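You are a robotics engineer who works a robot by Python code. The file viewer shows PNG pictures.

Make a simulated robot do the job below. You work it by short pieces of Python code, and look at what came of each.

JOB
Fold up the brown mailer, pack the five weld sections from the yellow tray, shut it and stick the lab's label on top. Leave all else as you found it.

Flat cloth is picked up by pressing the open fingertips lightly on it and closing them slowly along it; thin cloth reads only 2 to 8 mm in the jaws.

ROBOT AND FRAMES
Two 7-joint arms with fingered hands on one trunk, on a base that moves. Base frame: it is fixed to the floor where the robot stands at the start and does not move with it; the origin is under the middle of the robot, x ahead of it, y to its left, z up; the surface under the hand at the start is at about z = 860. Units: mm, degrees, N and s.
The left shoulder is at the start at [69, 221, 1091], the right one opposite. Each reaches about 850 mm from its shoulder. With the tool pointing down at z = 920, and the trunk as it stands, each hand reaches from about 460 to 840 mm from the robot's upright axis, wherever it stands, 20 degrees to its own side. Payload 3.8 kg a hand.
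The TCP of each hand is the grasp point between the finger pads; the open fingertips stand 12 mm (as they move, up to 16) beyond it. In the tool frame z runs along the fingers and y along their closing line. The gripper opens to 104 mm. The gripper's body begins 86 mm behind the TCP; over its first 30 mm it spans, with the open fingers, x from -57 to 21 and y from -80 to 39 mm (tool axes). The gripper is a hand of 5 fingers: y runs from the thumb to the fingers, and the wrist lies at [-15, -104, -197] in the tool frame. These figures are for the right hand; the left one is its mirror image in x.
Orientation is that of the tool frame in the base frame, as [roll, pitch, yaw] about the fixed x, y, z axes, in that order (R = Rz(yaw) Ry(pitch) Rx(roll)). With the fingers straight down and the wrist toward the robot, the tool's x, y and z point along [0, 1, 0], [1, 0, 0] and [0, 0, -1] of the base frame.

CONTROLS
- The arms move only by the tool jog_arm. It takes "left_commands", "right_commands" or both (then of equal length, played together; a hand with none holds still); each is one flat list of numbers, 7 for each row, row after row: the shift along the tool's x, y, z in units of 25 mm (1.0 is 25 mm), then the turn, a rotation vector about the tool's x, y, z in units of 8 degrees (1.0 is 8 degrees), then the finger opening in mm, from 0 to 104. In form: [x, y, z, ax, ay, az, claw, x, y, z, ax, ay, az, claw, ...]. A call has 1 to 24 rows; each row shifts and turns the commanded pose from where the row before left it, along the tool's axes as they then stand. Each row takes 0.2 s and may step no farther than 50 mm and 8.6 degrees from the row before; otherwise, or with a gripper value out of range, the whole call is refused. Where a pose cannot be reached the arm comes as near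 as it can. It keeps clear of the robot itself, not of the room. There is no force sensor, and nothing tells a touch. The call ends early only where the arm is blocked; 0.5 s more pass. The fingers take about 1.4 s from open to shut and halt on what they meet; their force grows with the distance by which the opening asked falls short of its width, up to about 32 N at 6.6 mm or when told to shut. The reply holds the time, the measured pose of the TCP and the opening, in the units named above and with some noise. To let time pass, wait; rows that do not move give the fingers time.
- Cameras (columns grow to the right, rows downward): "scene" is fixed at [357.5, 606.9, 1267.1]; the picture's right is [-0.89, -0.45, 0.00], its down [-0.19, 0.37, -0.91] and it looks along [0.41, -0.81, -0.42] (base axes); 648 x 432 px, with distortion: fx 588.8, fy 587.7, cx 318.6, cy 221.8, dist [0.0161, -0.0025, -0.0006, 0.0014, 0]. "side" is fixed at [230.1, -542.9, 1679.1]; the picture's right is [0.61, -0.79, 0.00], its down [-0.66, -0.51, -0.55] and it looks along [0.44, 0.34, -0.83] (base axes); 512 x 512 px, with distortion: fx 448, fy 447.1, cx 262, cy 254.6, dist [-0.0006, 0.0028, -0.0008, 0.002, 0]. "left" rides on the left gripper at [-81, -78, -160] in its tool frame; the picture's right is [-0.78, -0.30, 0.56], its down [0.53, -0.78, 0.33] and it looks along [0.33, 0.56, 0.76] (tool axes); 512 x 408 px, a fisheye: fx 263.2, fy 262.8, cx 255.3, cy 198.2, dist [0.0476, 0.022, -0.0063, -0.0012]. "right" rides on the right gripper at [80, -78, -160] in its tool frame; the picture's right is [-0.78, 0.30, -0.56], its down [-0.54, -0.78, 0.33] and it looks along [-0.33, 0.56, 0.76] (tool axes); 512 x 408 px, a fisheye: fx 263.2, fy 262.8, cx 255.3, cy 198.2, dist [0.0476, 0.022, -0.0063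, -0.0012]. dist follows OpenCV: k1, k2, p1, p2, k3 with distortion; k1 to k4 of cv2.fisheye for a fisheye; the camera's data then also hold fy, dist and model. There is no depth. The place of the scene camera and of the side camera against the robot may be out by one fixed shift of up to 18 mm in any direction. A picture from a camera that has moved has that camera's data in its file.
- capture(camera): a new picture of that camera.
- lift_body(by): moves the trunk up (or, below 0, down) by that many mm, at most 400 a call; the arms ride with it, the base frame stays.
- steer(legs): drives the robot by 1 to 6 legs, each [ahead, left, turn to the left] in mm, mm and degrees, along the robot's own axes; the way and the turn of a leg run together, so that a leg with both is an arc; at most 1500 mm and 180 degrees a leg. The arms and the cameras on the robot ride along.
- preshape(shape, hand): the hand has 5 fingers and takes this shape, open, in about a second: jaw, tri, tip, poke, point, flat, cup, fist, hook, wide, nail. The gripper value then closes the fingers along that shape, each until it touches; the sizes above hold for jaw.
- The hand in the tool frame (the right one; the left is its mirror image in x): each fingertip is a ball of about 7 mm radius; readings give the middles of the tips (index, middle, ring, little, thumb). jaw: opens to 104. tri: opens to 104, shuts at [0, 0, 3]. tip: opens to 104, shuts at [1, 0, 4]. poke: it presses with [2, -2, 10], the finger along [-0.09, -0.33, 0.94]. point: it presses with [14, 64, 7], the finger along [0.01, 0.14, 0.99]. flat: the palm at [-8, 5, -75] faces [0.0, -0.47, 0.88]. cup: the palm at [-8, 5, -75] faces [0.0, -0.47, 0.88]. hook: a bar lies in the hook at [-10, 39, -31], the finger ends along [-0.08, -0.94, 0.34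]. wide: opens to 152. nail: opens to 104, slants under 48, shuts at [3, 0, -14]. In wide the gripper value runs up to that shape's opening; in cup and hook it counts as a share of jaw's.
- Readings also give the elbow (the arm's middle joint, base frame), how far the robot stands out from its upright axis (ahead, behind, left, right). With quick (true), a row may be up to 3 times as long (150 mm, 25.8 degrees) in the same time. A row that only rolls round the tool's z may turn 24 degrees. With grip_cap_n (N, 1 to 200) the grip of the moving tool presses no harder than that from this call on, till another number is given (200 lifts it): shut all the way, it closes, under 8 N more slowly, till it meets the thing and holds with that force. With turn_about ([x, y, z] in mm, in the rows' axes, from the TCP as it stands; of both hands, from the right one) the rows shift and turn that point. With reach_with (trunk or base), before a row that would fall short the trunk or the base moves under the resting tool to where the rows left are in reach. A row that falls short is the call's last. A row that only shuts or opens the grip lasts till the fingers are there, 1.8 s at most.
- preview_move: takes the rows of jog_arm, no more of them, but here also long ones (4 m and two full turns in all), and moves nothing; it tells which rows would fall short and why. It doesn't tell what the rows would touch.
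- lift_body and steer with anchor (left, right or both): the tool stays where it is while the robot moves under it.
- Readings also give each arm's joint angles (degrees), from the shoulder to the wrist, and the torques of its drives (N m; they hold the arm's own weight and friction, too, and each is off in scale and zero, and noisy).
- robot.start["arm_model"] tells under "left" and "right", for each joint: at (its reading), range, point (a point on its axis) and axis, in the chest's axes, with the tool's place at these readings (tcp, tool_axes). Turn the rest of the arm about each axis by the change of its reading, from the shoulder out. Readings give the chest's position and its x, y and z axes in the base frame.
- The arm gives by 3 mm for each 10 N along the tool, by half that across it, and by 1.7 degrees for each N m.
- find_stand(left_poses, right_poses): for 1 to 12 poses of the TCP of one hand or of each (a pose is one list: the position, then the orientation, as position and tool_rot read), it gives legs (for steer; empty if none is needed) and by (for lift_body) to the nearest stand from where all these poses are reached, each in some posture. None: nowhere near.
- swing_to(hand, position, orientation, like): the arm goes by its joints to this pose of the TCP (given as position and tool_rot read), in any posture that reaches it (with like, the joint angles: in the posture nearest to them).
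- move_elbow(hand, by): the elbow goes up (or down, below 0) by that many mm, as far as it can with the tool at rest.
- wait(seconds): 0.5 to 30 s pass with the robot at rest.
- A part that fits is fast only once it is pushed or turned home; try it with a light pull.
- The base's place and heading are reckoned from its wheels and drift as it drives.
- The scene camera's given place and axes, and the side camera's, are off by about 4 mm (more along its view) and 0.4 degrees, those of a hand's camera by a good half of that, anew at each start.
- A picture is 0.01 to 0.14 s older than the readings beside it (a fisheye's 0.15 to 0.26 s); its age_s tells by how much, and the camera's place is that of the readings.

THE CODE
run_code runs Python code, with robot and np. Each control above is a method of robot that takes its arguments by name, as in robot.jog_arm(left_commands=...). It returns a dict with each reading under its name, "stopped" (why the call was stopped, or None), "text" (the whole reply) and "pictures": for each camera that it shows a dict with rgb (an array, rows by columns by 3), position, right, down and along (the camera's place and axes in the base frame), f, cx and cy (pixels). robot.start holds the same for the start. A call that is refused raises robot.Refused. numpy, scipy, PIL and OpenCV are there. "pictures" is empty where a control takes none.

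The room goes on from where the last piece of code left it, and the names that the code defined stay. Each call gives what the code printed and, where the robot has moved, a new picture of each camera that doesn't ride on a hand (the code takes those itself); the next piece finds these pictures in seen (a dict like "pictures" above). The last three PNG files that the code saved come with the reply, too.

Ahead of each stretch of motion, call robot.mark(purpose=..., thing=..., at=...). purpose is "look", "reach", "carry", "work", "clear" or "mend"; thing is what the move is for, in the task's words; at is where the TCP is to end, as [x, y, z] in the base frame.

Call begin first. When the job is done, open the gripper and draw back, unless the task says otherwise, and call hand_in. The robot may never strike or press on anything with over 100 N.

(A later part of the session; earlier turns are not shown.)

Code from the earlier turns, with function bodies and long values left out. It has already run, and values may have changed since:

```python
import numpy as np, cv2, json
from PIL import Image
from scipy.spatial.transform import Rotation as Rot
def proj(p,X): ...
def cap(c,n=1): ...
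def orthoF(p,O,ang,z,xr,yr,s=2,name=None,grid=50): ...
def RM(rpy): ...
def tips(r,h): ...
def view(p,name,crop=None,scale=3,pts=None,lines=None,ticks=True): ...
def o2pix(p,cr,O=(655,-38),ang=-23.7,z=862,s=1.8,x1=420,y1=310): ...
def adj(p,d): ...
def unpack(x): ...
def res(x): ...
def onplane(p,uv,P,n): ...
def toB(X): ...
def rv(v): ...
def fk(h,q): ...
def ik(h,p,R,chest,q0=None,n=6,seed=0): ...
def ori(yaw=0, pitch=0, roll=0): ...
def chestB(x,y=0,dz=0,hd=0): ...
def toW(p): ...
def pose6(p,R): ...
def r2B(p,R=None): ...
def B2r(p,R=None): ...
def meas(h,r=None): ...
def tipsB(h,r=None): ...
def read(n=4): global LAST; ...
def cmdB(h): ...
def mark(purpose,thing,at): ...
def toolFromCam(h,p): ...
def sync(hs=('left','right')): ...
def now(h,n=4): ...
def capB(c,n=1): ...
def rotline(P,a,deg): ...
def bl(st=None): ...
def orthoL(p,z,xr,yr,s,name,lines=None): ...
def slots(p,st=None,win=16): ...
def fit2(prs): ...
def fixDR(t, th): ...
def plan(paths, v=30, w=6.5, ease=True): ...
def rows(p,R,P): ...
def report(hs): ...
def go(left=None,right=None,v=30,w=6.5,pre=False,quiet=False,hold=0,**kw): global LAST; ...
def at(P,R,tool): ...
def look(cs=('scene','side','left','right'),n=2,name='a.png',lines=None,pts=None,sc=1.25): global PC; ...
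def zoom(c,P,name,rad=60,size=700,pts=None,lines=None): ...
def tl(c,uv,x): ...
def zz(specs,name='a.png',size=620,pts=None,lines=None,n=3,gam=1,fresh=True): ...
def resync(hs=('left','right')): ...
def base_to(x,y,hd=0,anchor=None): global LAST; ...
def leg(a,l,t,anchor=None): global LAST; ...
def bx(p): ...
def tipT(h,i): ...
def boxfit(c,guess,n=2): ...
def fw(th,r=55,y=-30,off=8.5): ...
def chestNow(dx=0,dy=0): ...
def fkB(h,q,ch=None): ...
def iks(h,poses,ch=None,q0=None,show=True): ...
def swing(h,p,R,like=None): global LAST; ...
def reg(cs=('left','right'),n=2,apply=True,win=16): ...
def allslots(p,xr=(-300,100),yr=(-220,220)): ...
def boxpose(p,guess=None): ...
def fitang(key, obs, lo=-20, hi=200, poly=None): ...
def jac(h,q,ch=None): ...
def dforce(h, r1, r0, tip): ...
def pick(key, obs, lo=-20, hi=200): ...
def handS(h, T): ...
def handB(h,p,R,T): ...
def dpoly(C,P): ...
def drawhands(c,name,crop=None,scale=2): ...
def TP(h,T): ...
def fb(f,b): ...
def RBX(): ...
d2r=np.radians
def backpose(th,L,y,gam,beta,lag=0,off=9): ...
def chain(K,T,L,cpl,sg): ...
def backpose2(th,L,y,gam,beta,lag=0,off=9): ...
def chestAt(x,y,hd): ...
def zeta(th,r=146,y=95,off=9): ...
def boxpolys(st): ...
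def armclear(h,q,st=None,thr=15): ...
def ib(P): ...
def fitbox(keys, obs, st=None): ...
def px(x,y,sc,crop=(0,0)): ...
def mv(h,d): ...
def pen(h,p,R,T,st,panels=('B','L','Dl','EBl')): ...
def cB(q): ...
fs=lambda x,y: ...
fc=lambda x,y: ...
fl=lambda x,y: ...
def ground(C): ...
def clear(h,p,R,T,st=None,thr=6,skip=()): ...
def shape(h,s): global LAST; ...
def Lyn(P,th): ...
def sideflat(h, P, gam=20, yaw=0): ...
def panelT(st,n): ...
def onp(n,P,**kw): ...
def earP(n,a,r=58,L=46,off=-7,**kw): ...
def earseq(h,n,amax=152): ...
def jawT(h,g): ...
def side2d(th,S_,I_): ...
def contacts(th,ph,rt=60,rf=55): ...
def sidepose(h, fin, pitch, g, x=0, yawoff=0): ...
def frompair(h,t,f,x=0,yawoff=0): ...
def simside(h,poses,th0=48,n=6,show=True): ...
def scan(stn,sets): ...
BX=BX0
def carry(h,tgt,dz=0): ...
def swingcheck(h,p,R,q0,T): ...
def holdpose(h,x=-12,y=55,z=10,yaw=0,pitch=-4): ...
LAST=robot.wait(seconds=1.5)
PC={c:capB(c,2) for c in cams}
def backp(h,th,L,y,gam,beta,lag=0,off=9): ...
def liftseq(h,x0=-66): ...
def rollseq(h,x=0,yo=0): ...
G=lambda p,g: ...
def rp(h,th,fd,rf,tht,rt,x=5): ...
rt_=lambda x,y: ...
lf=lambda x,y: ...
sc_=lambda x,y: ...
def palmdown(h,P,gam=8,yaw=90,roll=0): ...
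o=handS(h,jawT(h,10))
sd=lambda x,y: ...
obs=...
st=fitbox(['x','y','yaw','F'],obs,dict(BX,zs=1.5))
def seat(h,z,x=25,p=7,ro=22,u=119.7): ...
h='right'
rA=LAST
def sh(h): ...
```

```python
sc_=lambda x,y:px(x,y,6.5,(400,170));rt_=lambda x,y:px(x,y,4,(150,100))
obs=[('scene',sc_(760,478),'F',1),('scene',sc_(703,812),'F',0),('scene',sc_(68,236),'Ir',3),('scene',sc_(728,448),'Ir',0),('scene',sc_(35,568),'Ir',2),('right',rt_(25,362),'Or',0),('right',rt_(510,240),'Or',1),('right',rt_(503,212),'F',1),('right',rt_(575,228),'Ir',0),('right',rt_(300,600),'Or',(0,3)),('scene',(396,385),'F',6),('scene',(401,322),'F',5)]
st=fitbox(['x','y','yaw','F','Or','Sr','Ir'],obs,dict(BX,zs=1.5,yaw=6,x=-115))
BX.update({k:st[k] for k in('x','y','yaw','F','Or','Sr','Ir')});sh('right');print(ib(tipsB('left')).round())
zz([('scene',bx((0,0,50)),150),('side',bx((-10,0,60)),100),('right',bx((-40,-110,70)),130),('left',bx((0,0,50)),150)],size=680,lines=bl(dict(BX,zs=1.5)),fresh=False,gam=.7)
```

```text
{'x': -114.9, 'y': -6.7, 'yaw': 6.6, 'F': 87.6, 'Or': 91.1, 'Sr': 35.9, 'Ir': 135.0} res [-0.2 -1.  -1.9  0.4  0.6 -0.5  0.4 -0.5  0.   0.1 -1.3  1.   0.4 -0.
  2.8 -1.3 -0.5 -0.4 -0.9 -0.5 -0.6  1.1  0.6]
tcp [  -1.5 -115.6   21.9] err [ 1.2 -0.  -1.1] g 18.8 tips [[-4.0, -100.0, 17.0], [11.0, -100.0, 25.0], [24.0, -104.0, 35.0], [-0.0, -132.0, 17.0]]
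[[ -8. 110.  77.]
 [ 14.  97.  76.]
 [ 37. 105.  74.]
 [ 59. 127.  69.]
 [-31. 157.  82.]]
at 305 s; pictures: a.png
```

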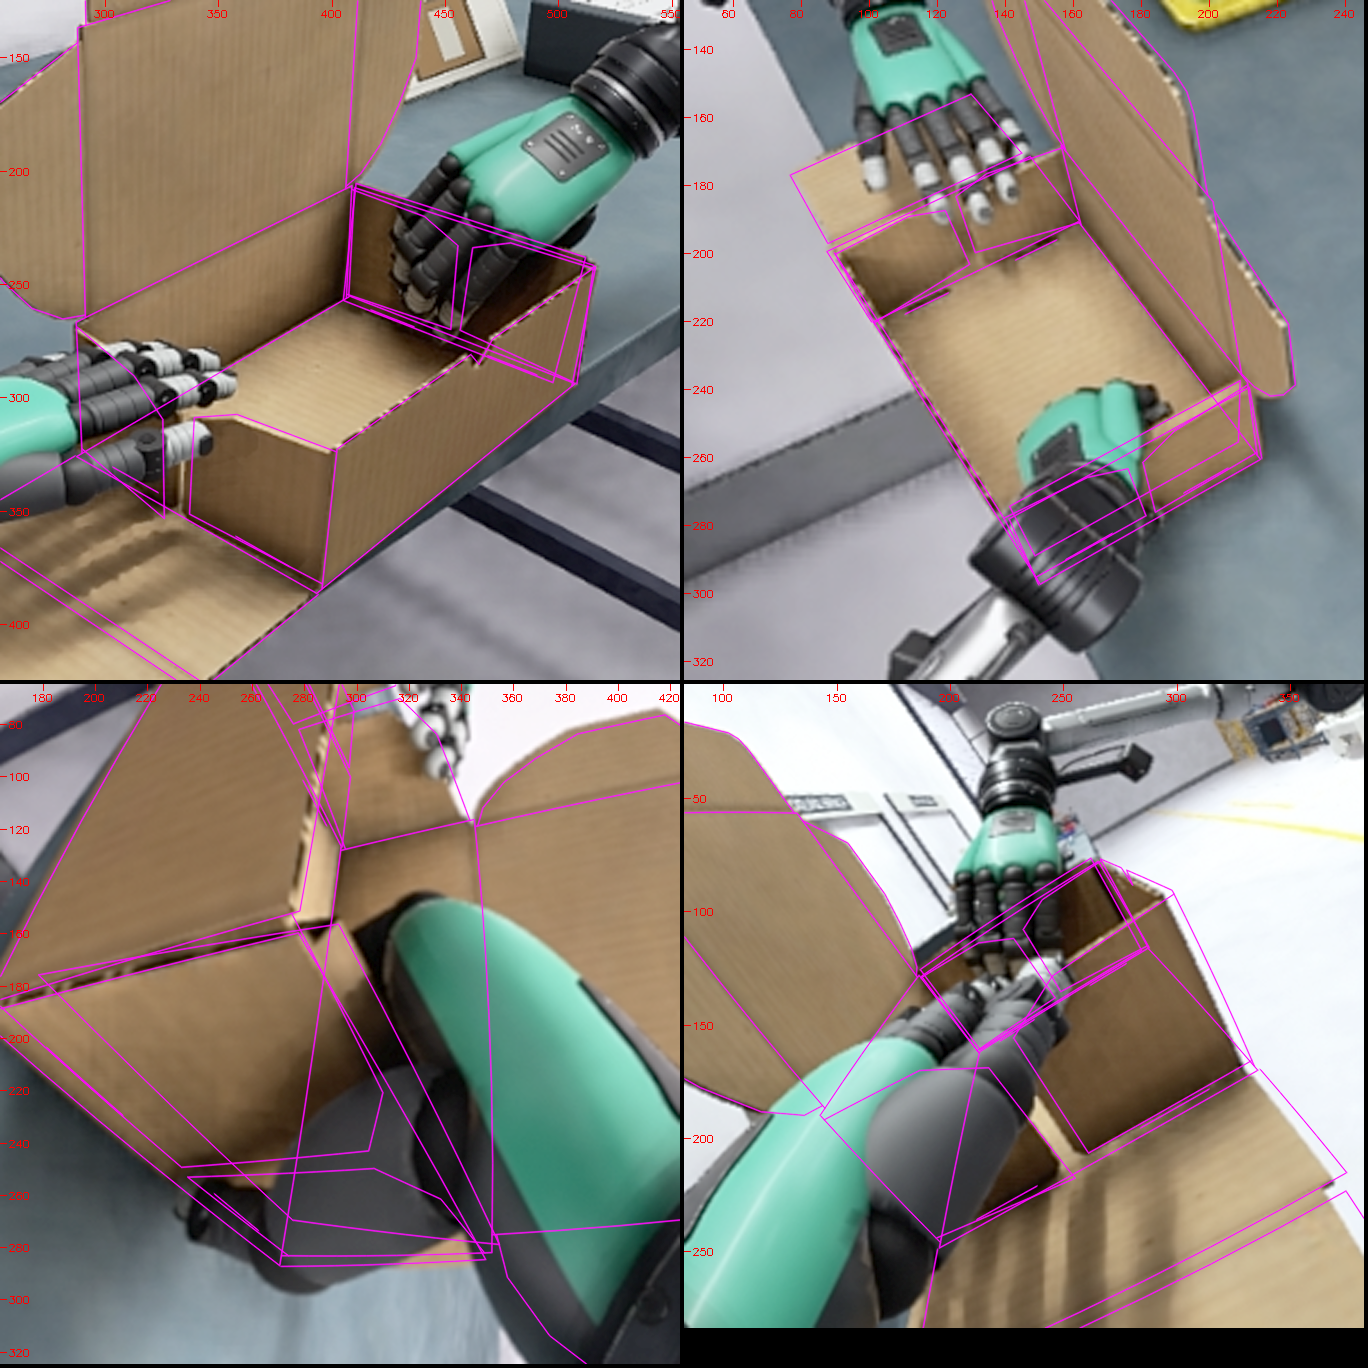

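```python
h='right'
go(right=[(*seat(h,23,x=-2,ro=27,u=118.5),0)],v=6,w=4,hold=3,quiet=True,grip_cap_n=16);sh(h);rA=LAST
go(right=[(*seat(h,22,x=-2,ro=33,u=118.5),0)],v=6,w=3,hold=1,quiet=True);sh(h);report([h]);print(dforce(h,LAST,rA,[5,10,-70]))
for c_ in('scene','side','left','right'): PC[c_]=capB(c_,3)
view(G(PC['scene'],.55),'a.png',(390,170,550,320),6.5)
view(G(PC['right'],.7),'b.png',(150,100,400,330),4)
```

```text
tcp [ 1.000e-01 -1.209e+02  2.260e+01] err [ 2.1 -2.4 -0.4] g 10.8 tips [[-5.0, -111.0, 18.0], [10.0, -111.0, 26.0], [24.0, -110.0, 36.0], [1.0, -131.0, 19.0]]
tcp [   0.2 -120.1   23.2] err [ 2.2 -1.6  1.2] g 10.7 tips [[-4.0, -111.0, 19.0], [10.0, -110.0, 27.0], [23.0, -110.0, 38.0], [0.0, -130.0, 20.0]]
right pos [-100.9 -126.    23.2] err [ 2.3 -1.3  1.2] [-0.5  1.5 -0.5] grip 10.7 q [ 46  30 -33  80  84 -69 -95] elb [-486. -341.  135.]
   tips [[-106.0, -117.3, 18.5], [-92.6, -114.8, 27.1], [-79.4, -113.4, 38.4], [-73.1, -114.4, 56.1], [-99.6, -136.0, 20.2]]
[-1.4 -2.  -4.8]
at 308 s; pictures: scene, side, a.png, b.png
```

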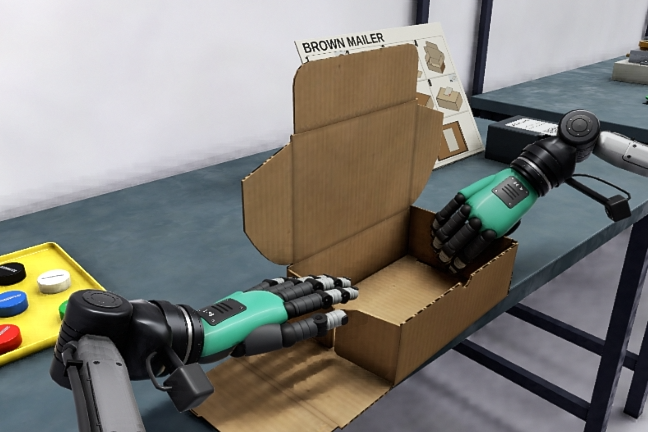

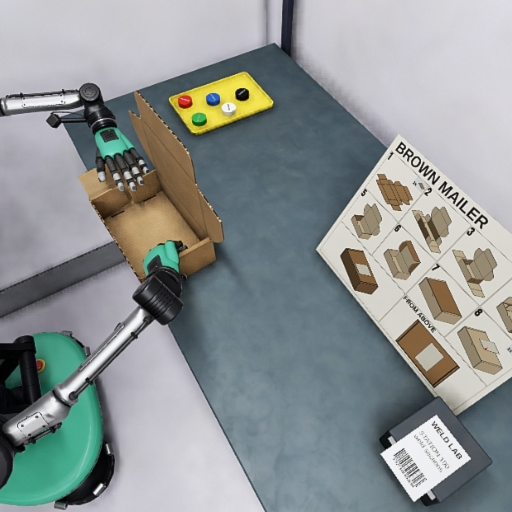

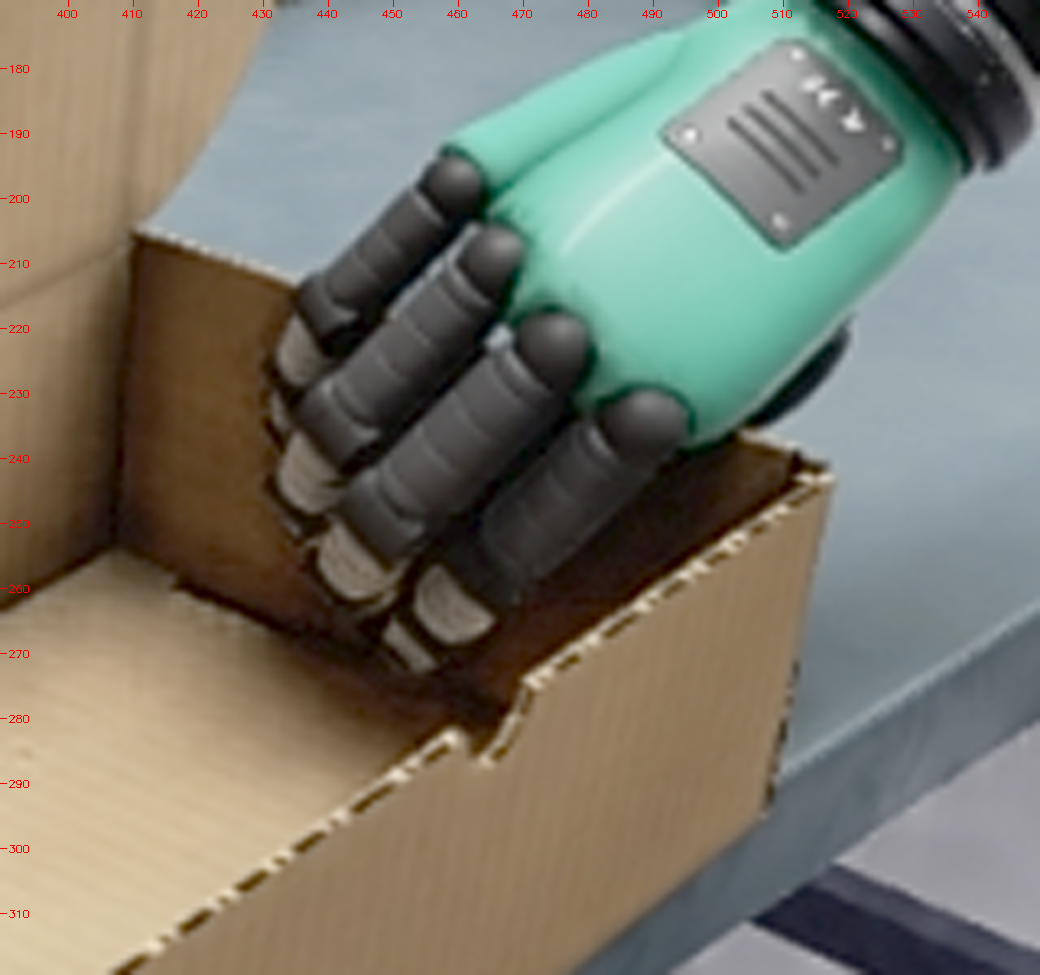

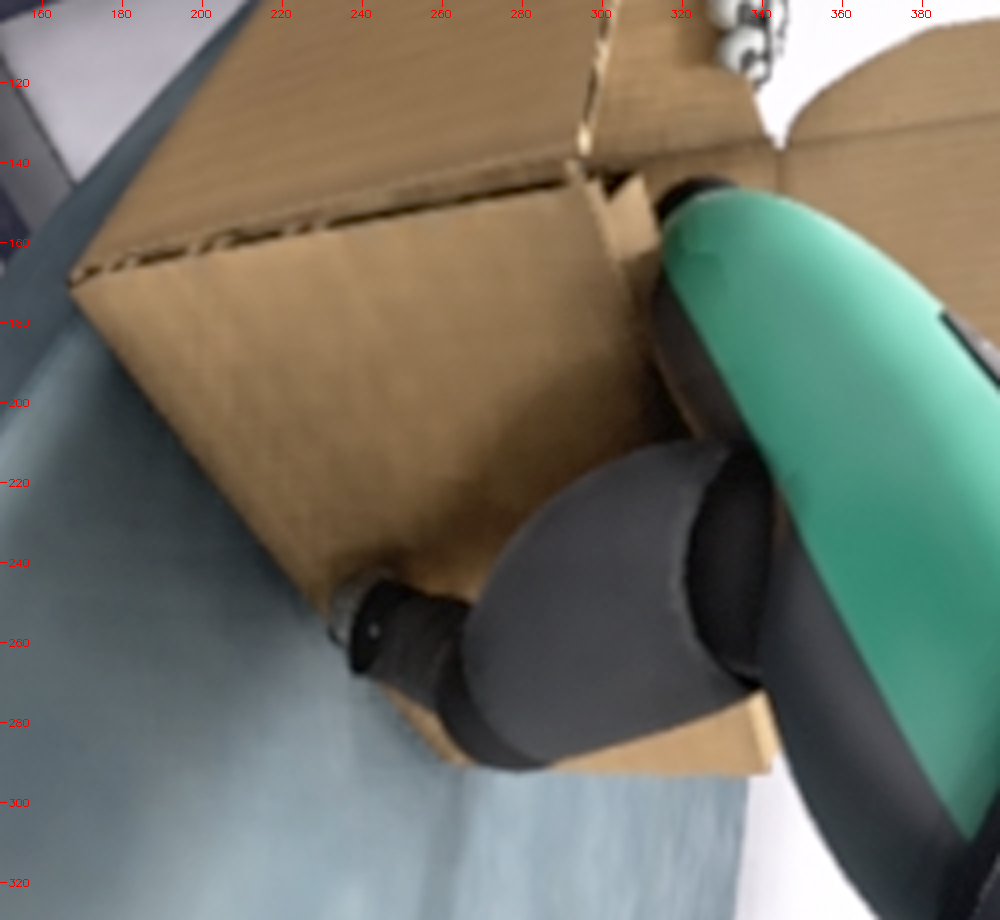

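```python
h='right'
P0=capB('scene',3)
for z in(10,-2):
    go(right=[(*seat(h,z,x=-2,ro=33,u=118.5),0)],v=5,hold=1,quiet=True);sh(h);print(dforce(h,LAST,rA,[5,10,-70]), np.degrees(Rot.from_matrix(meas(h)[1]@cmdB(h)[1].T).as_rotvec()).round(1))
for c_ in('scene','right'): PC[c_]=capB(c_,3)
a=view(G(P0,.5),None,(395,190,475,290),7);b=view(G(PC['scene'],.5),None,(395,190,475,290),7);Image.fromarray(np.concatenate([a,b],1)).save('a.png')
view(G(PC['right'],.7),'b.png',(150,100,400,330),4)
```

```text
tcp [  -1.2 -118.2   20. ] err [ 0.8  0.3 10. ] g 10.9 tips [[-5.0, -109.0, 15.0], [8.0, -108.0, 25.0], [21.0, -109.0, 36.0], [-0.0, -128.0, 18.0]]
[ -5.4  -2.5 -22.9] [-0.4  1.5 -0.6]
tcp [  -1.1 -119.7   19.3] err [ 0.9 -1.2 21.3] g 11.1 tips [[-5.0, -112.0, 15.0], [9.0, -110.0, 24.0], [22.0, -111.0, 35.0], [0.0, -130.0, 16.0]]
[ -6.1  -1.9 -38.2] [-0.3  1.6 -1.1]
at 311 s; pictures: scene, side, a.png, b.png
```

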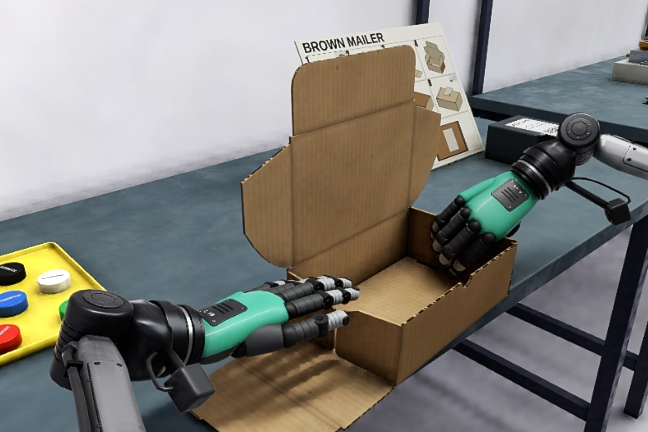

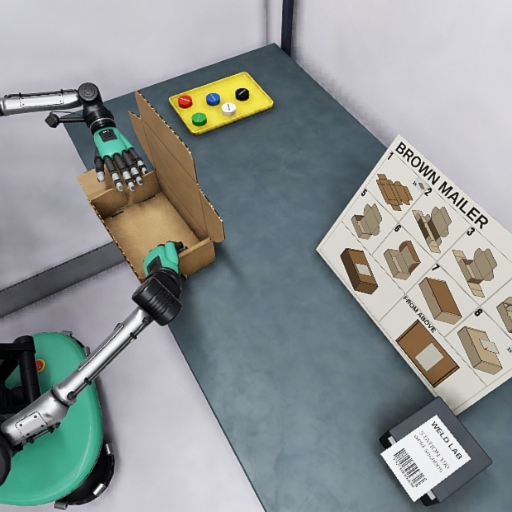

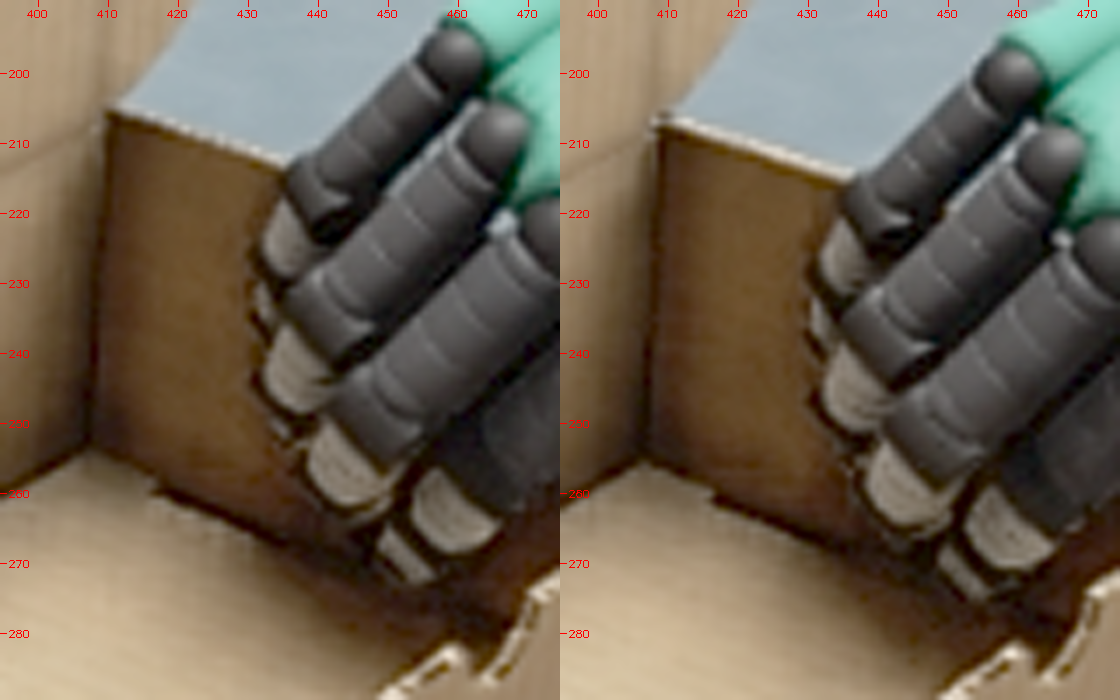

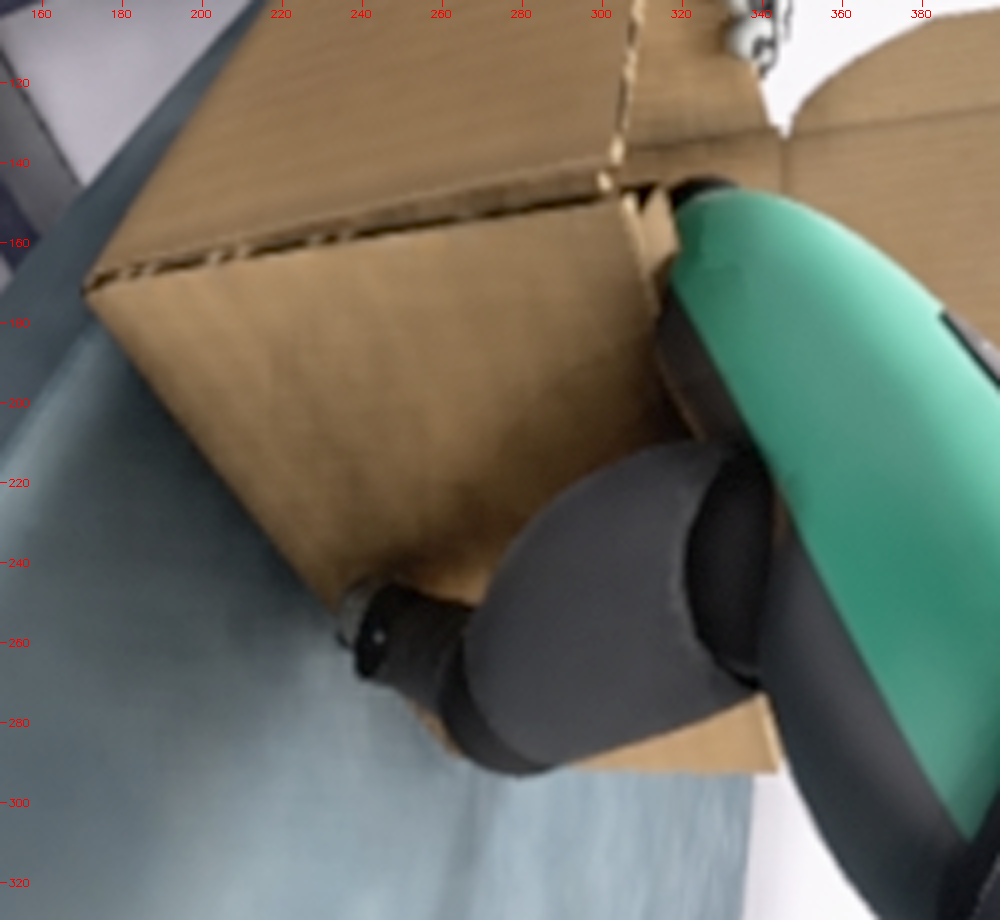

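```python
h='right'
mark('clear',"mailer's right side wall",seat(h,50,x=-2,ro=25,u=112)[0])
go(right=[(*seat(h,8,x=-2,ro=33,u=118.5),34),(*seat(h,26,x=-2,ro=33,u=118.5),40),(*seat(h,48,x=-4,ro=26,u=112),56)],v=12,hold=2,quiet=True,grip_cap_n=200);sh(h)
for c_ in('scene','right','side'): PC[c_]=capB(c_,3)
view(G(PC['scene'],.55),'a.png',(390,170,550,320),6.5)
view(G(PC['right'],.7),'b.png',(120,100,400,330),3.6)
```

```text
tcp [  -3.6 -111.3   45.4] err [ 0.4  0.7 -2.6] g 56.9 tips [[-10.0, -74.0, 43.0], [5.0, -77.0, 50.0], [19.0, -76.0, 61.0], [-0.0, -147.0, 38.0]]
at 314 s; pictures: scene, side, a.png, b.png
```

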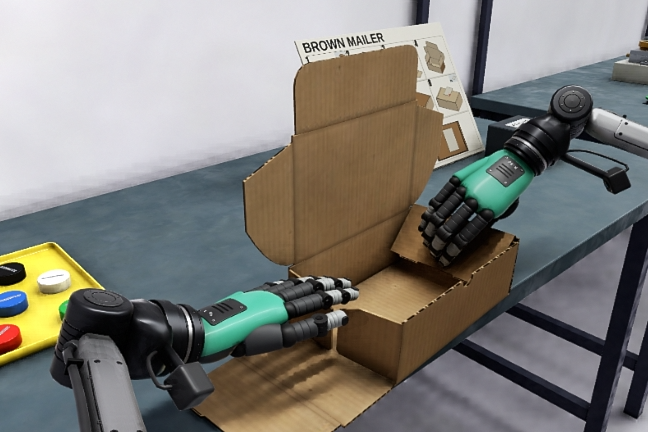

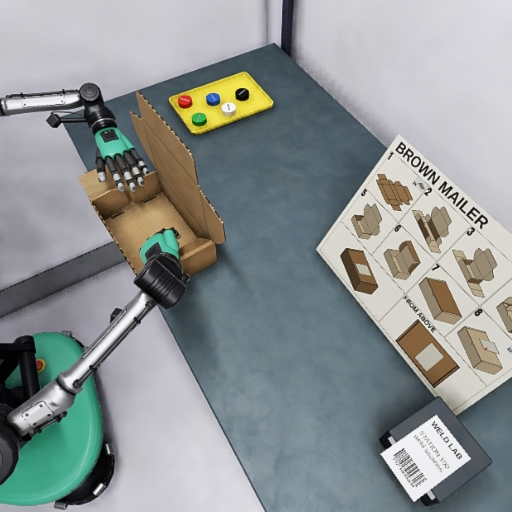

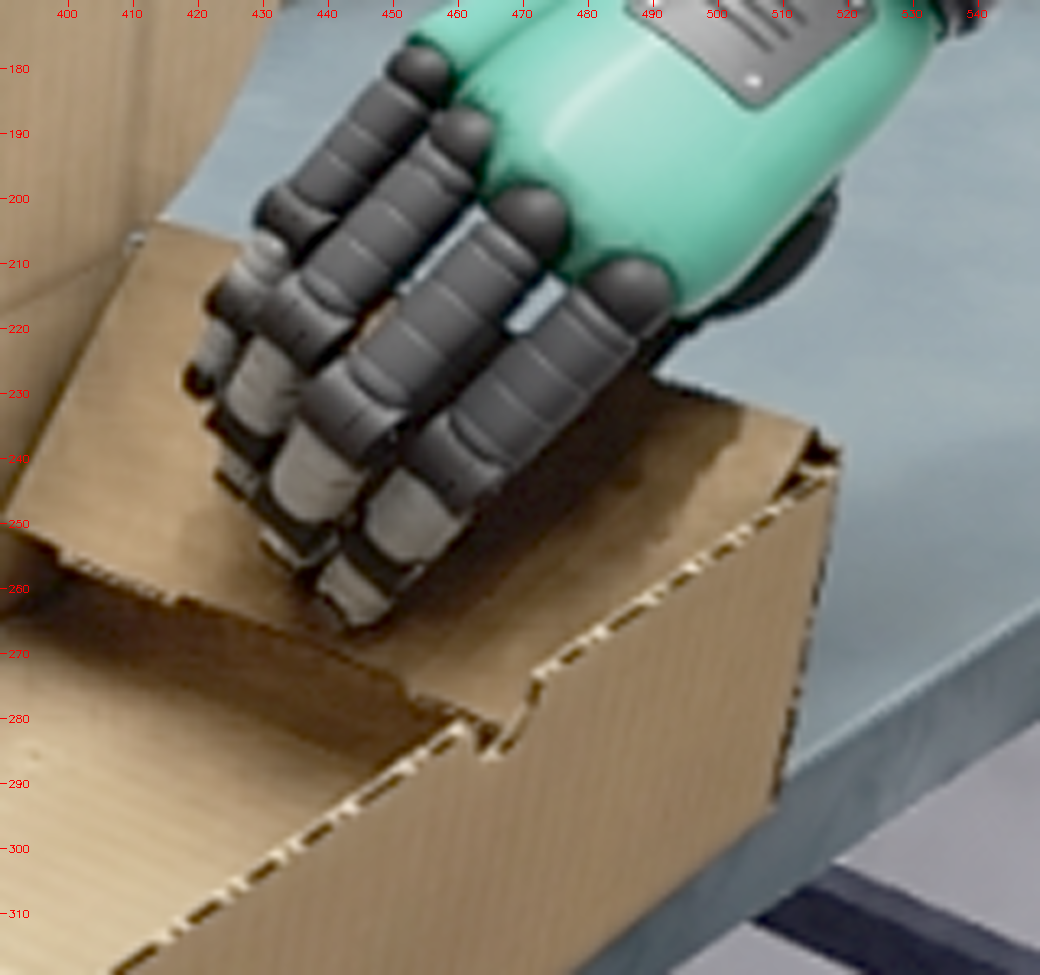

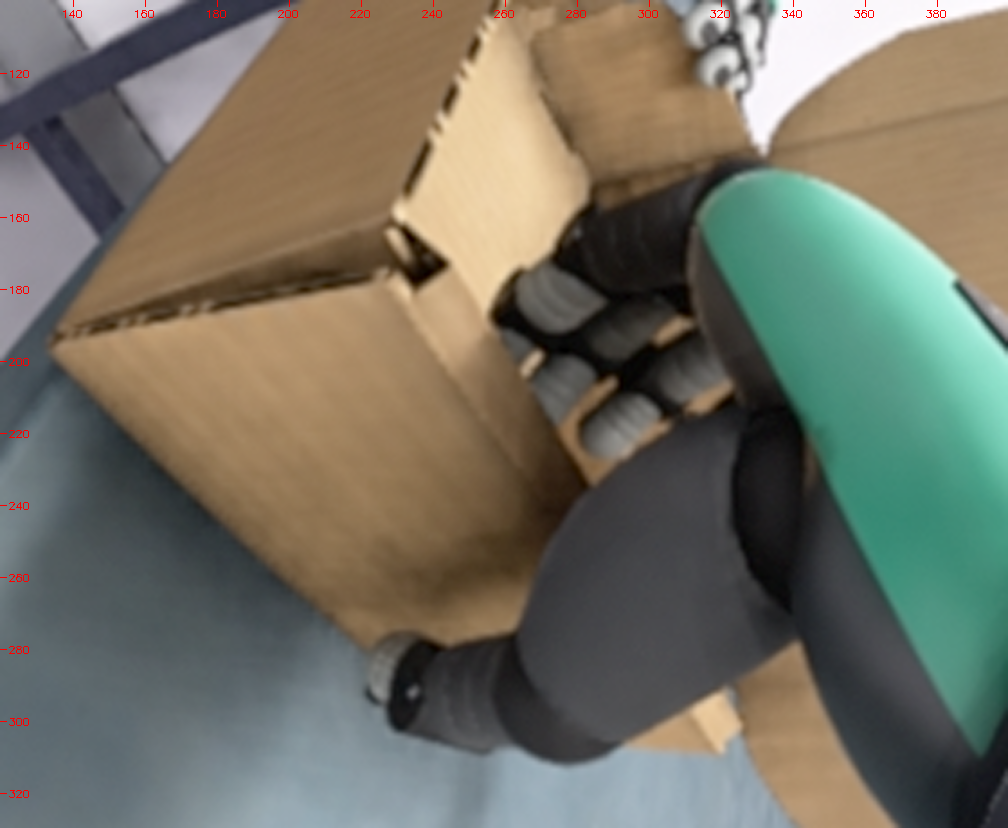

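```python
h='right'
TX=[]
_jog=robot.jog_arm
def odd(r):
    return [l for l in r['text'].split('\n') if l.split(':')[0] not in r and not l.startswith('t:')]
def avgp(h,n=6):
    return np.mean([ib(r2B(toolFromCam(h,cap(h,1))[0])) for _ in range(n)],0).round(1)
mark('mend',"mailer's right side wall tabs",seat(h,20,x=-2,ro=33)[0])
go(right=[(*seat(h,34,x=-3,ro=29,u=116),30),(*seat(h,27,x=-2,ro=31,u=119),0)],v=8,hold=4,quiet=True);sh(h);print(odd(LAST),avgp(h));rA=LAST
PS=[(capB('scene',3),capB('right',3))]
for z in(14,2):
    go(right=[(*seat(h,z,x=-2,ro=33,u=119),0)],v=5,hold=1,quiet=True);sh(h);print(dforce(h,LAST,rA,[5,10,-70]),odd(LAST),avgp(h),LAST[h+'_fingertips']);PS.append((capB('scene',3),capB('right',3)))
Image.fromarray(np.concatenate([view(G(p[0],.45),None,(398,195,448,275),9) for p in PS],1)).save('a.png')
Image.fromarray(np.concatenate([view(G(p[1],.7),None,(270,120,330,190),8) for p in PS],1)).save('b.png')
```

```text
tcp [  -1.3 -120.8   25.4] err [ 0.7 -1.8 -1.6] g 20.0 tips [[-7.0, -108.0, 22.0], [7.0, -107.0, 31.0], [22.0, -107.0, 41.0], [-1.0, -130.0, 24.0]]
[] [  -2.  -122.4   23.9]
tcp [  -1.2 -119.8   24.5] err [ 0.8 -0.8 10.5] g 11.8 tips [[-5.0, -109.0, 19.0], [8.0, -109.0, 29.0], [21.0, -108.0, 40.0], [-1.0, -127.0, 23.0]]
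[ -0.8   0.5 -23.2] [] [  -2.1 -120.9   25.2] [[6.1, 10.1, 3.6], [-9.9, 10.4, 2.0], [-27.1, 12.3, -0.2], [-42.2, 13.0, -11.8], [0.8, -7.1, 0.2]]
tcp [  -1.3 -120.    23.5] err [ 0.7 -1.  21.5] g 10.9 tips [[-5.0, -109.0, 18.0], [9.0, -109.0, 28.0], [21.0, -108.0, 40.0], [-0.0, -126.0, 23.0]]
[ -4.8   1.7 -38.7] [] [  -1.8 -121.1   23.5] [[6.1, 10.1, 3.6], [-11.0, 10.7, 2.8], [-27.1, 12.3, -0.2], [-42.2, 13.0, -11.8], [-0.8, -5.9, 0.2]]
at 319 s; pictures: scene, side, a.png, b.png
```

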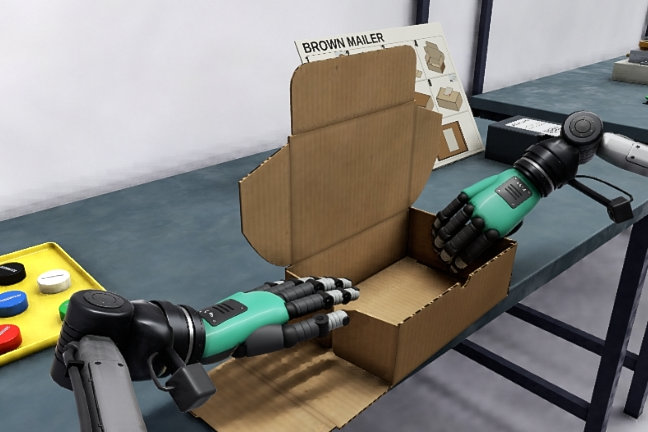

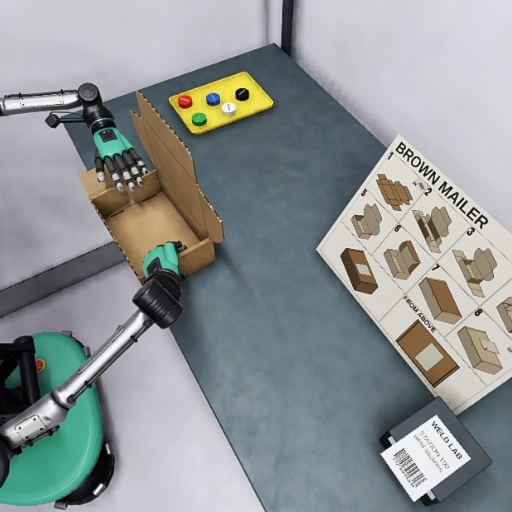

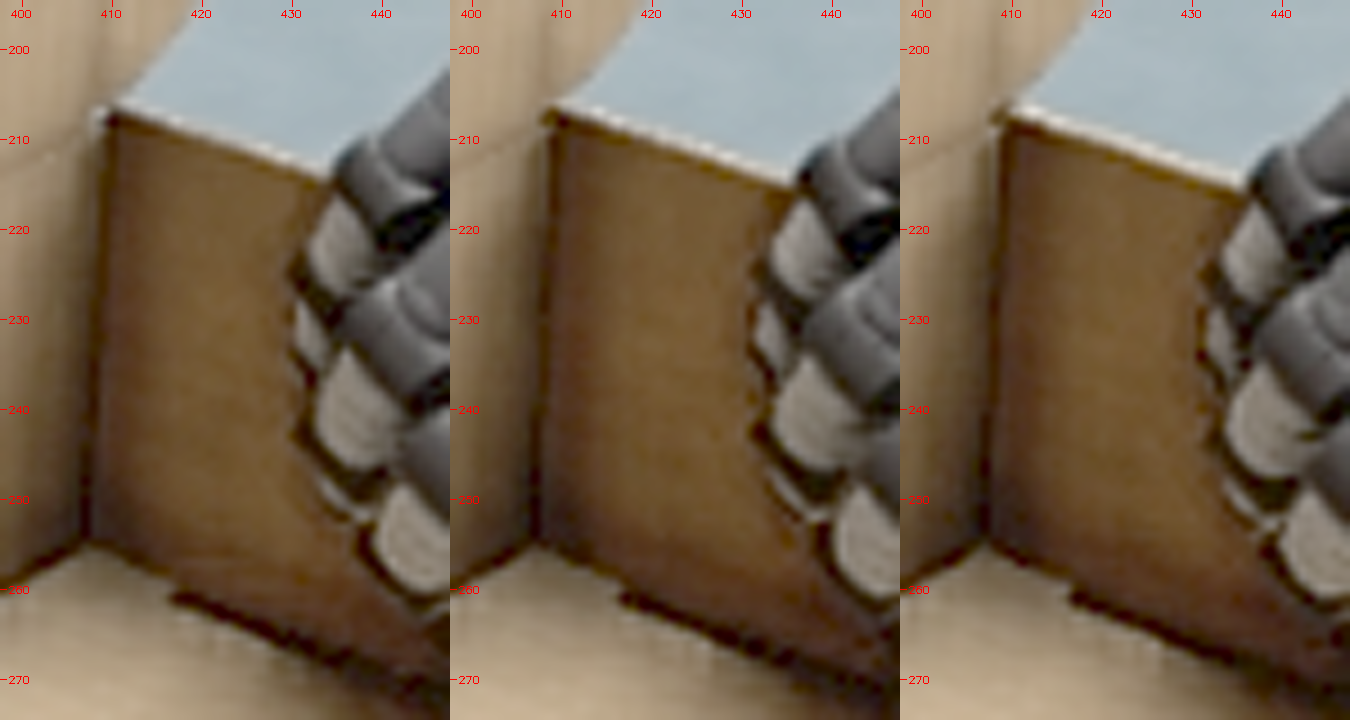

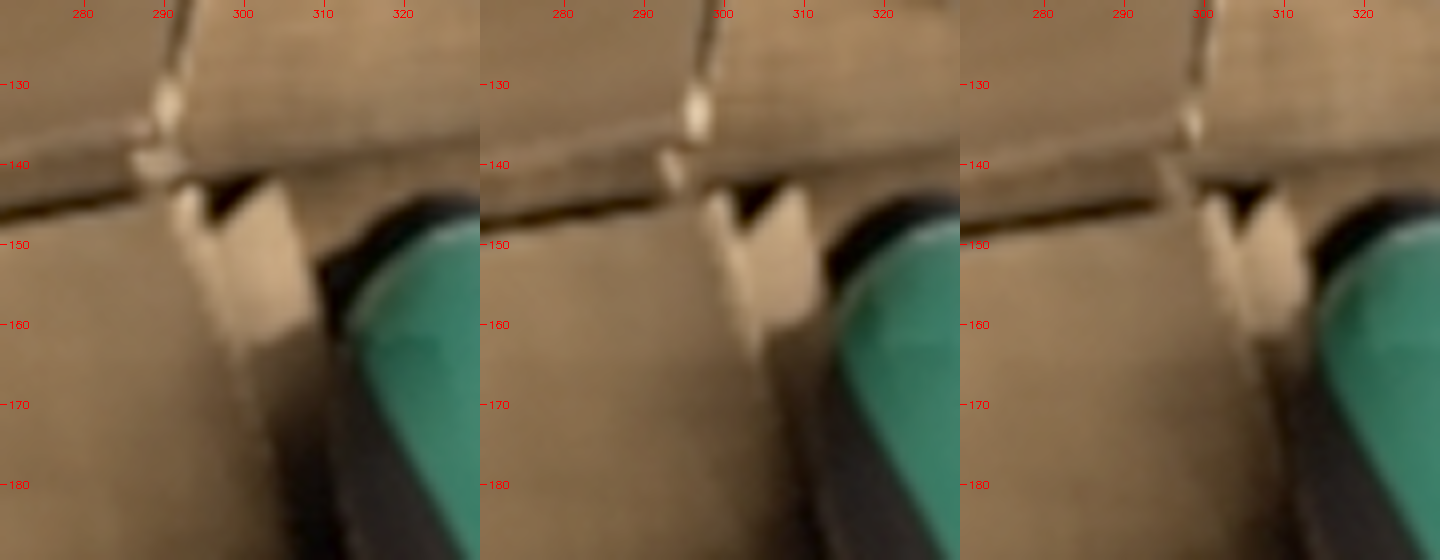

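```python
obsv=[(7.9,-6.0),(7.2,-5.6),(4.8,-5.6)]
for k,p in enumerate(PS):
    A=bx((-76,-123,83));o=[]
    for a in(45,60,75,90):
        uv=proj(p[1],np.array([A,A+RBX()@[0,6.5*np.sin(d2r(a)),6.5*np.cos(d2r(a))]]));o.append((a,(uv[1]-uv[0]).round(1).tolist()))
    print(k,uv[0].round(1),o,obsv[k])
for c_ in('scene','side','left','right'): PC[c_]=capB(c_,8)
view(G(PC['right'],.7),'a.png',(275,125,325,175),20)
view(G(PC['left'],.5),'b.png',(170,60,300,170),8)
view(G(PC['side'],.7),'c.png',(150,215,230,295),12)
```

```text
0 [305.9 152.9] [(45, [10.2, -7.3]), (60, [7.6, -8.1]), (75, [4.5, -8.5]), (90, [1.2, -8.2])] (7.9, -6.0)
1 [307.2 156.2] [(45, [10.2, -7.1]), (60, [7.5, -8.1]), (75, [4.4, -8.4]), (90, [1.1, -8.3])] (7.2, -5.6)
2 [310.3 155. ] [(45, [10.1, -7.2]), (60, [7.4, -8.1]), (75, [4.3, -8.5]), (90, [0.9, -8.3])] (4.8, -5.6)
at 319 s; pictures: a.png, b.png, c.png
```

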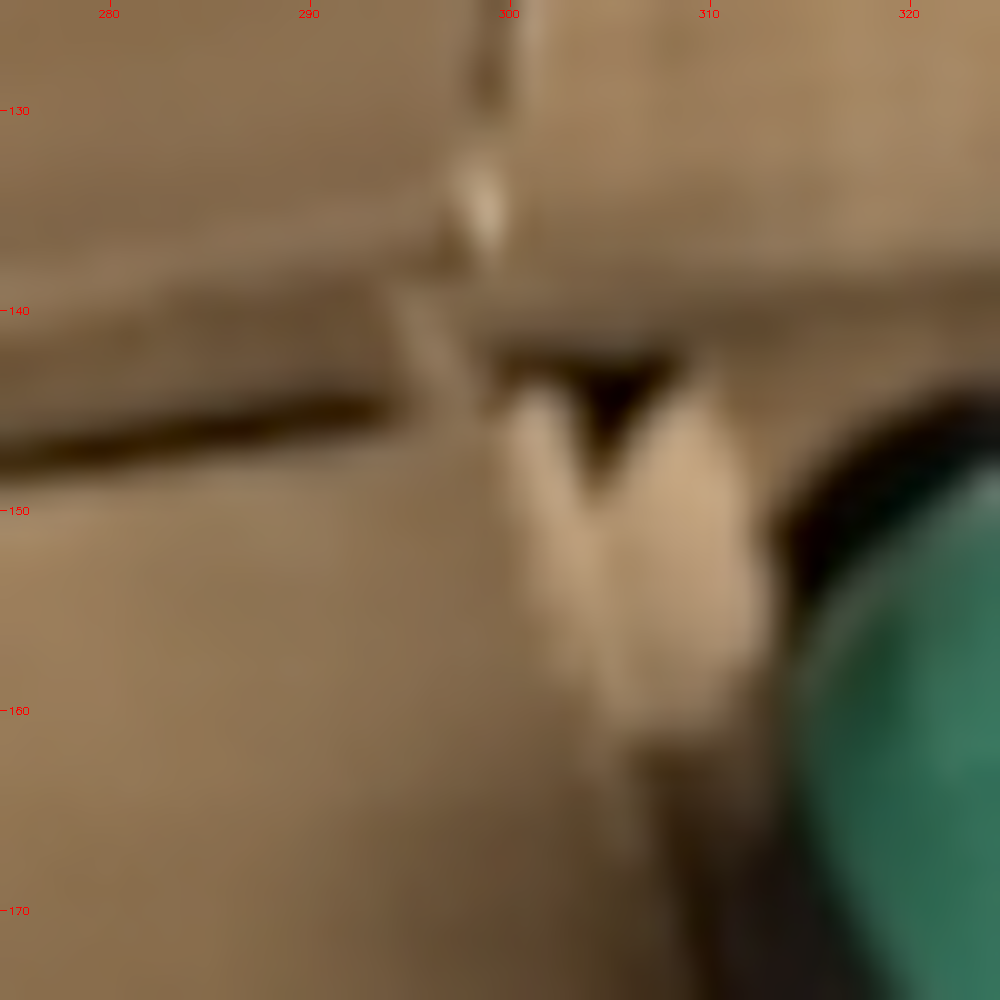

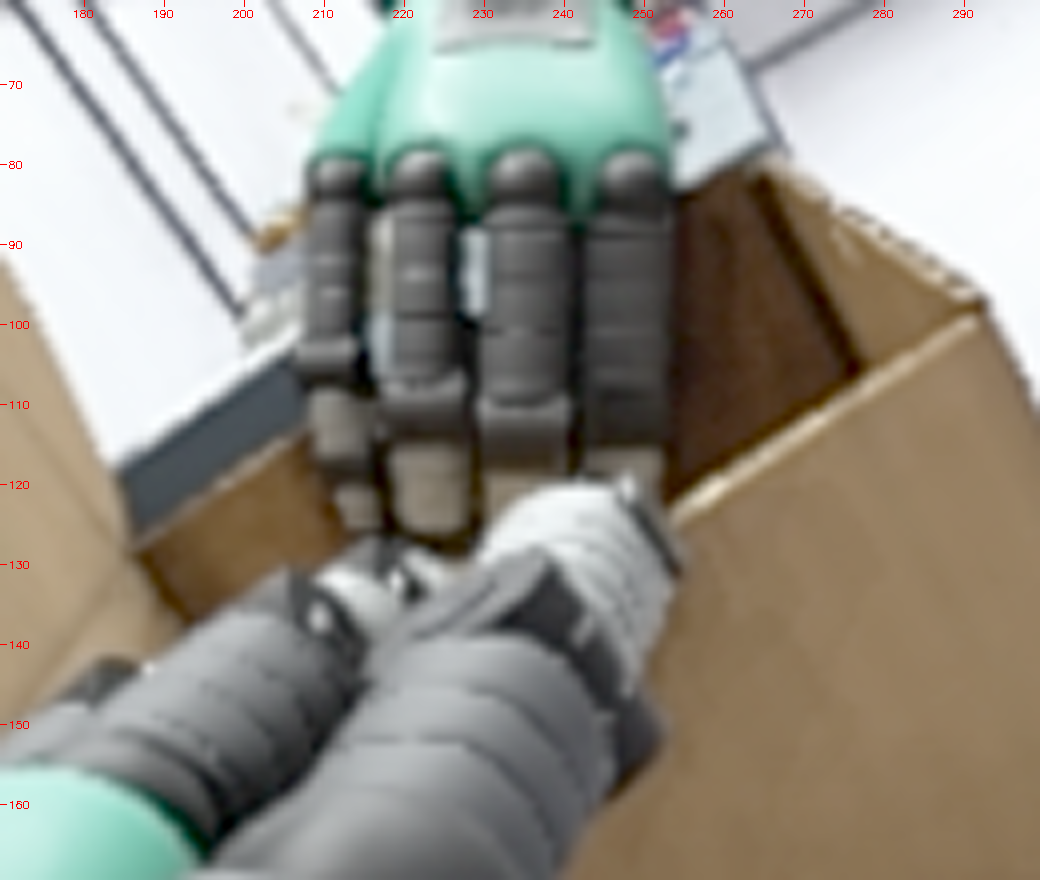

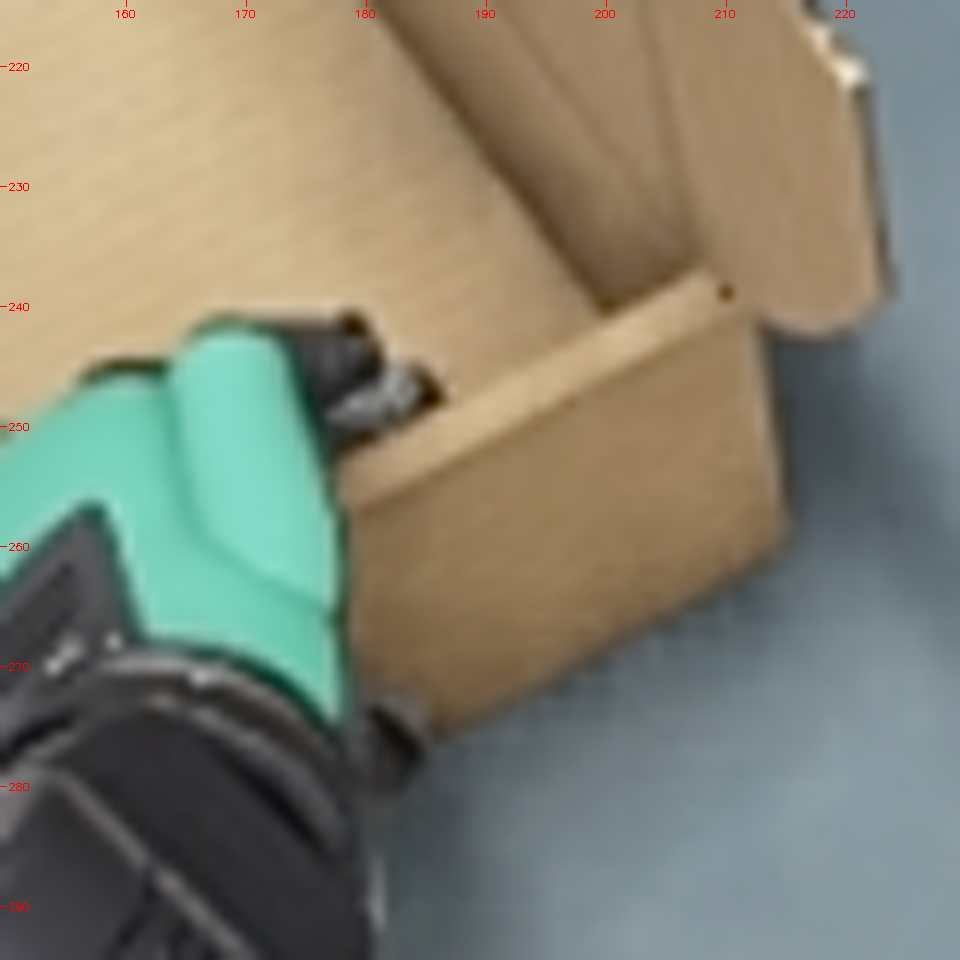

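```python
def rect(p,O,U,V,ur,vr,s=8):
    u=np.arange(ur[0],ur[1],1/s);v=np.arange(vr[1],vr[0],-1/s);UU,VV=np.meshgrid(u,v)
    X=np.array(O)+UU[...,None]*np.array(U)+VV[...,None]*np.array(V);uv=proj(p,X.reshape(-1,3)).reshape(*UU.shape,2).astype(np.float32)
    return cv2.remap(np.asarray(p['rgb'],np.float32),uv[...,0],uv[...,1],cv2.INTER_CUBIC),u,v
ims=[]
for p in [x[0] for x in PS]+[PC['scene']]:
    im,u,v=rect(p,bx((0,-114,0)),RBX()@[-1,0,0],[0,0,1],(-85,-5),(-10,20),10);ims.append(im)
    g=im.mean(2)
    for a,b in((-70,-62),(-54,-44)):
        pr=g[:,(u>a)&(u<b)].mean(1);print(-a,[int(pr[np.argmin(abs(v-z))]) for z in range(12,-8,-1)])
    im,u,v=rect(p,bx((0,-114,0)),RBX()@[-1,0,0],[0,0,1],(-70,-50),(70,95),10);g=im.mean(2).mean(1);print('  top',[int(g[np.argmin(abs(v-z))]) for z in range(92,74,-1)])
Image.fromarray((255*(np.clip(np.concatenate(ims,0),0,255)/255)**.5).astype(np.uint8)).save('a.png')
```

```text
70 [5, 5, 4, 3, 3, 6, 14, 21, 24, 26, 28, 31, 36, 41, 47, 52, 55, 60, 65, 70]
54 [15, 14, 13, 12, 11, 9, 6, 2, 0, 8, 28, 47, 52, 52, 53, 53, 53, 57, 62, 65]
  top [117, 116, 116, 118, 118, 119, 124, 117, 78, 32, 15, 17, 20, 20, 20, 20, 21, 21]
70 [5, 4, 4, 3, 2, 4, 13, 22, 26, 28, 30, 32, 35, 40, 46, 50, 54, 58, 63, 67]
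54 [11, 11, 10, 10, 9, 8, 6, 2, 0, 4, 22, 44, 54, 55, 54, 54, 54, 57, 61, 65]
  top [117, 117, 117, 118, 118, 116, 123, 136, 115, 57, 19, 15, 18, 20, 20, 20, 21, 21]
70 [5, 5, 5, 4, 3, 2, 8, 20, 29, 31, 33, 34, 36, 40, 46, 50, 54, 58, 63, 67]
54 [11, 11, 11, 10, 9, 8, 6, 3, 0, 4, 22, 43, 54, 55, 55, 54, 55, 58, 62, 67]
  top [117, 117, 117, 118, 118, 116, 116, 135, 146, 103, 41, 15, 15, 19, 20, 20, 20, 21]
70 [5, 4, 4, 3, 2, 2, 8, 20, 28, 31, 32, 34, 36, 40, 46, 51, 54, 58, 63, 67]
54 [11, 11, 11, 10, 9, 8, 6, 3, 0, 4, 22, 44, 54, 55, 55, 54, 55, 58, 62, 66]
  top [117, 117, 117, 118, 118, 116, 116, 135, 146, 103, 41, 14, 15, 19, 20, 20, 20, 21]
at 319 s; pictures: a.png
```

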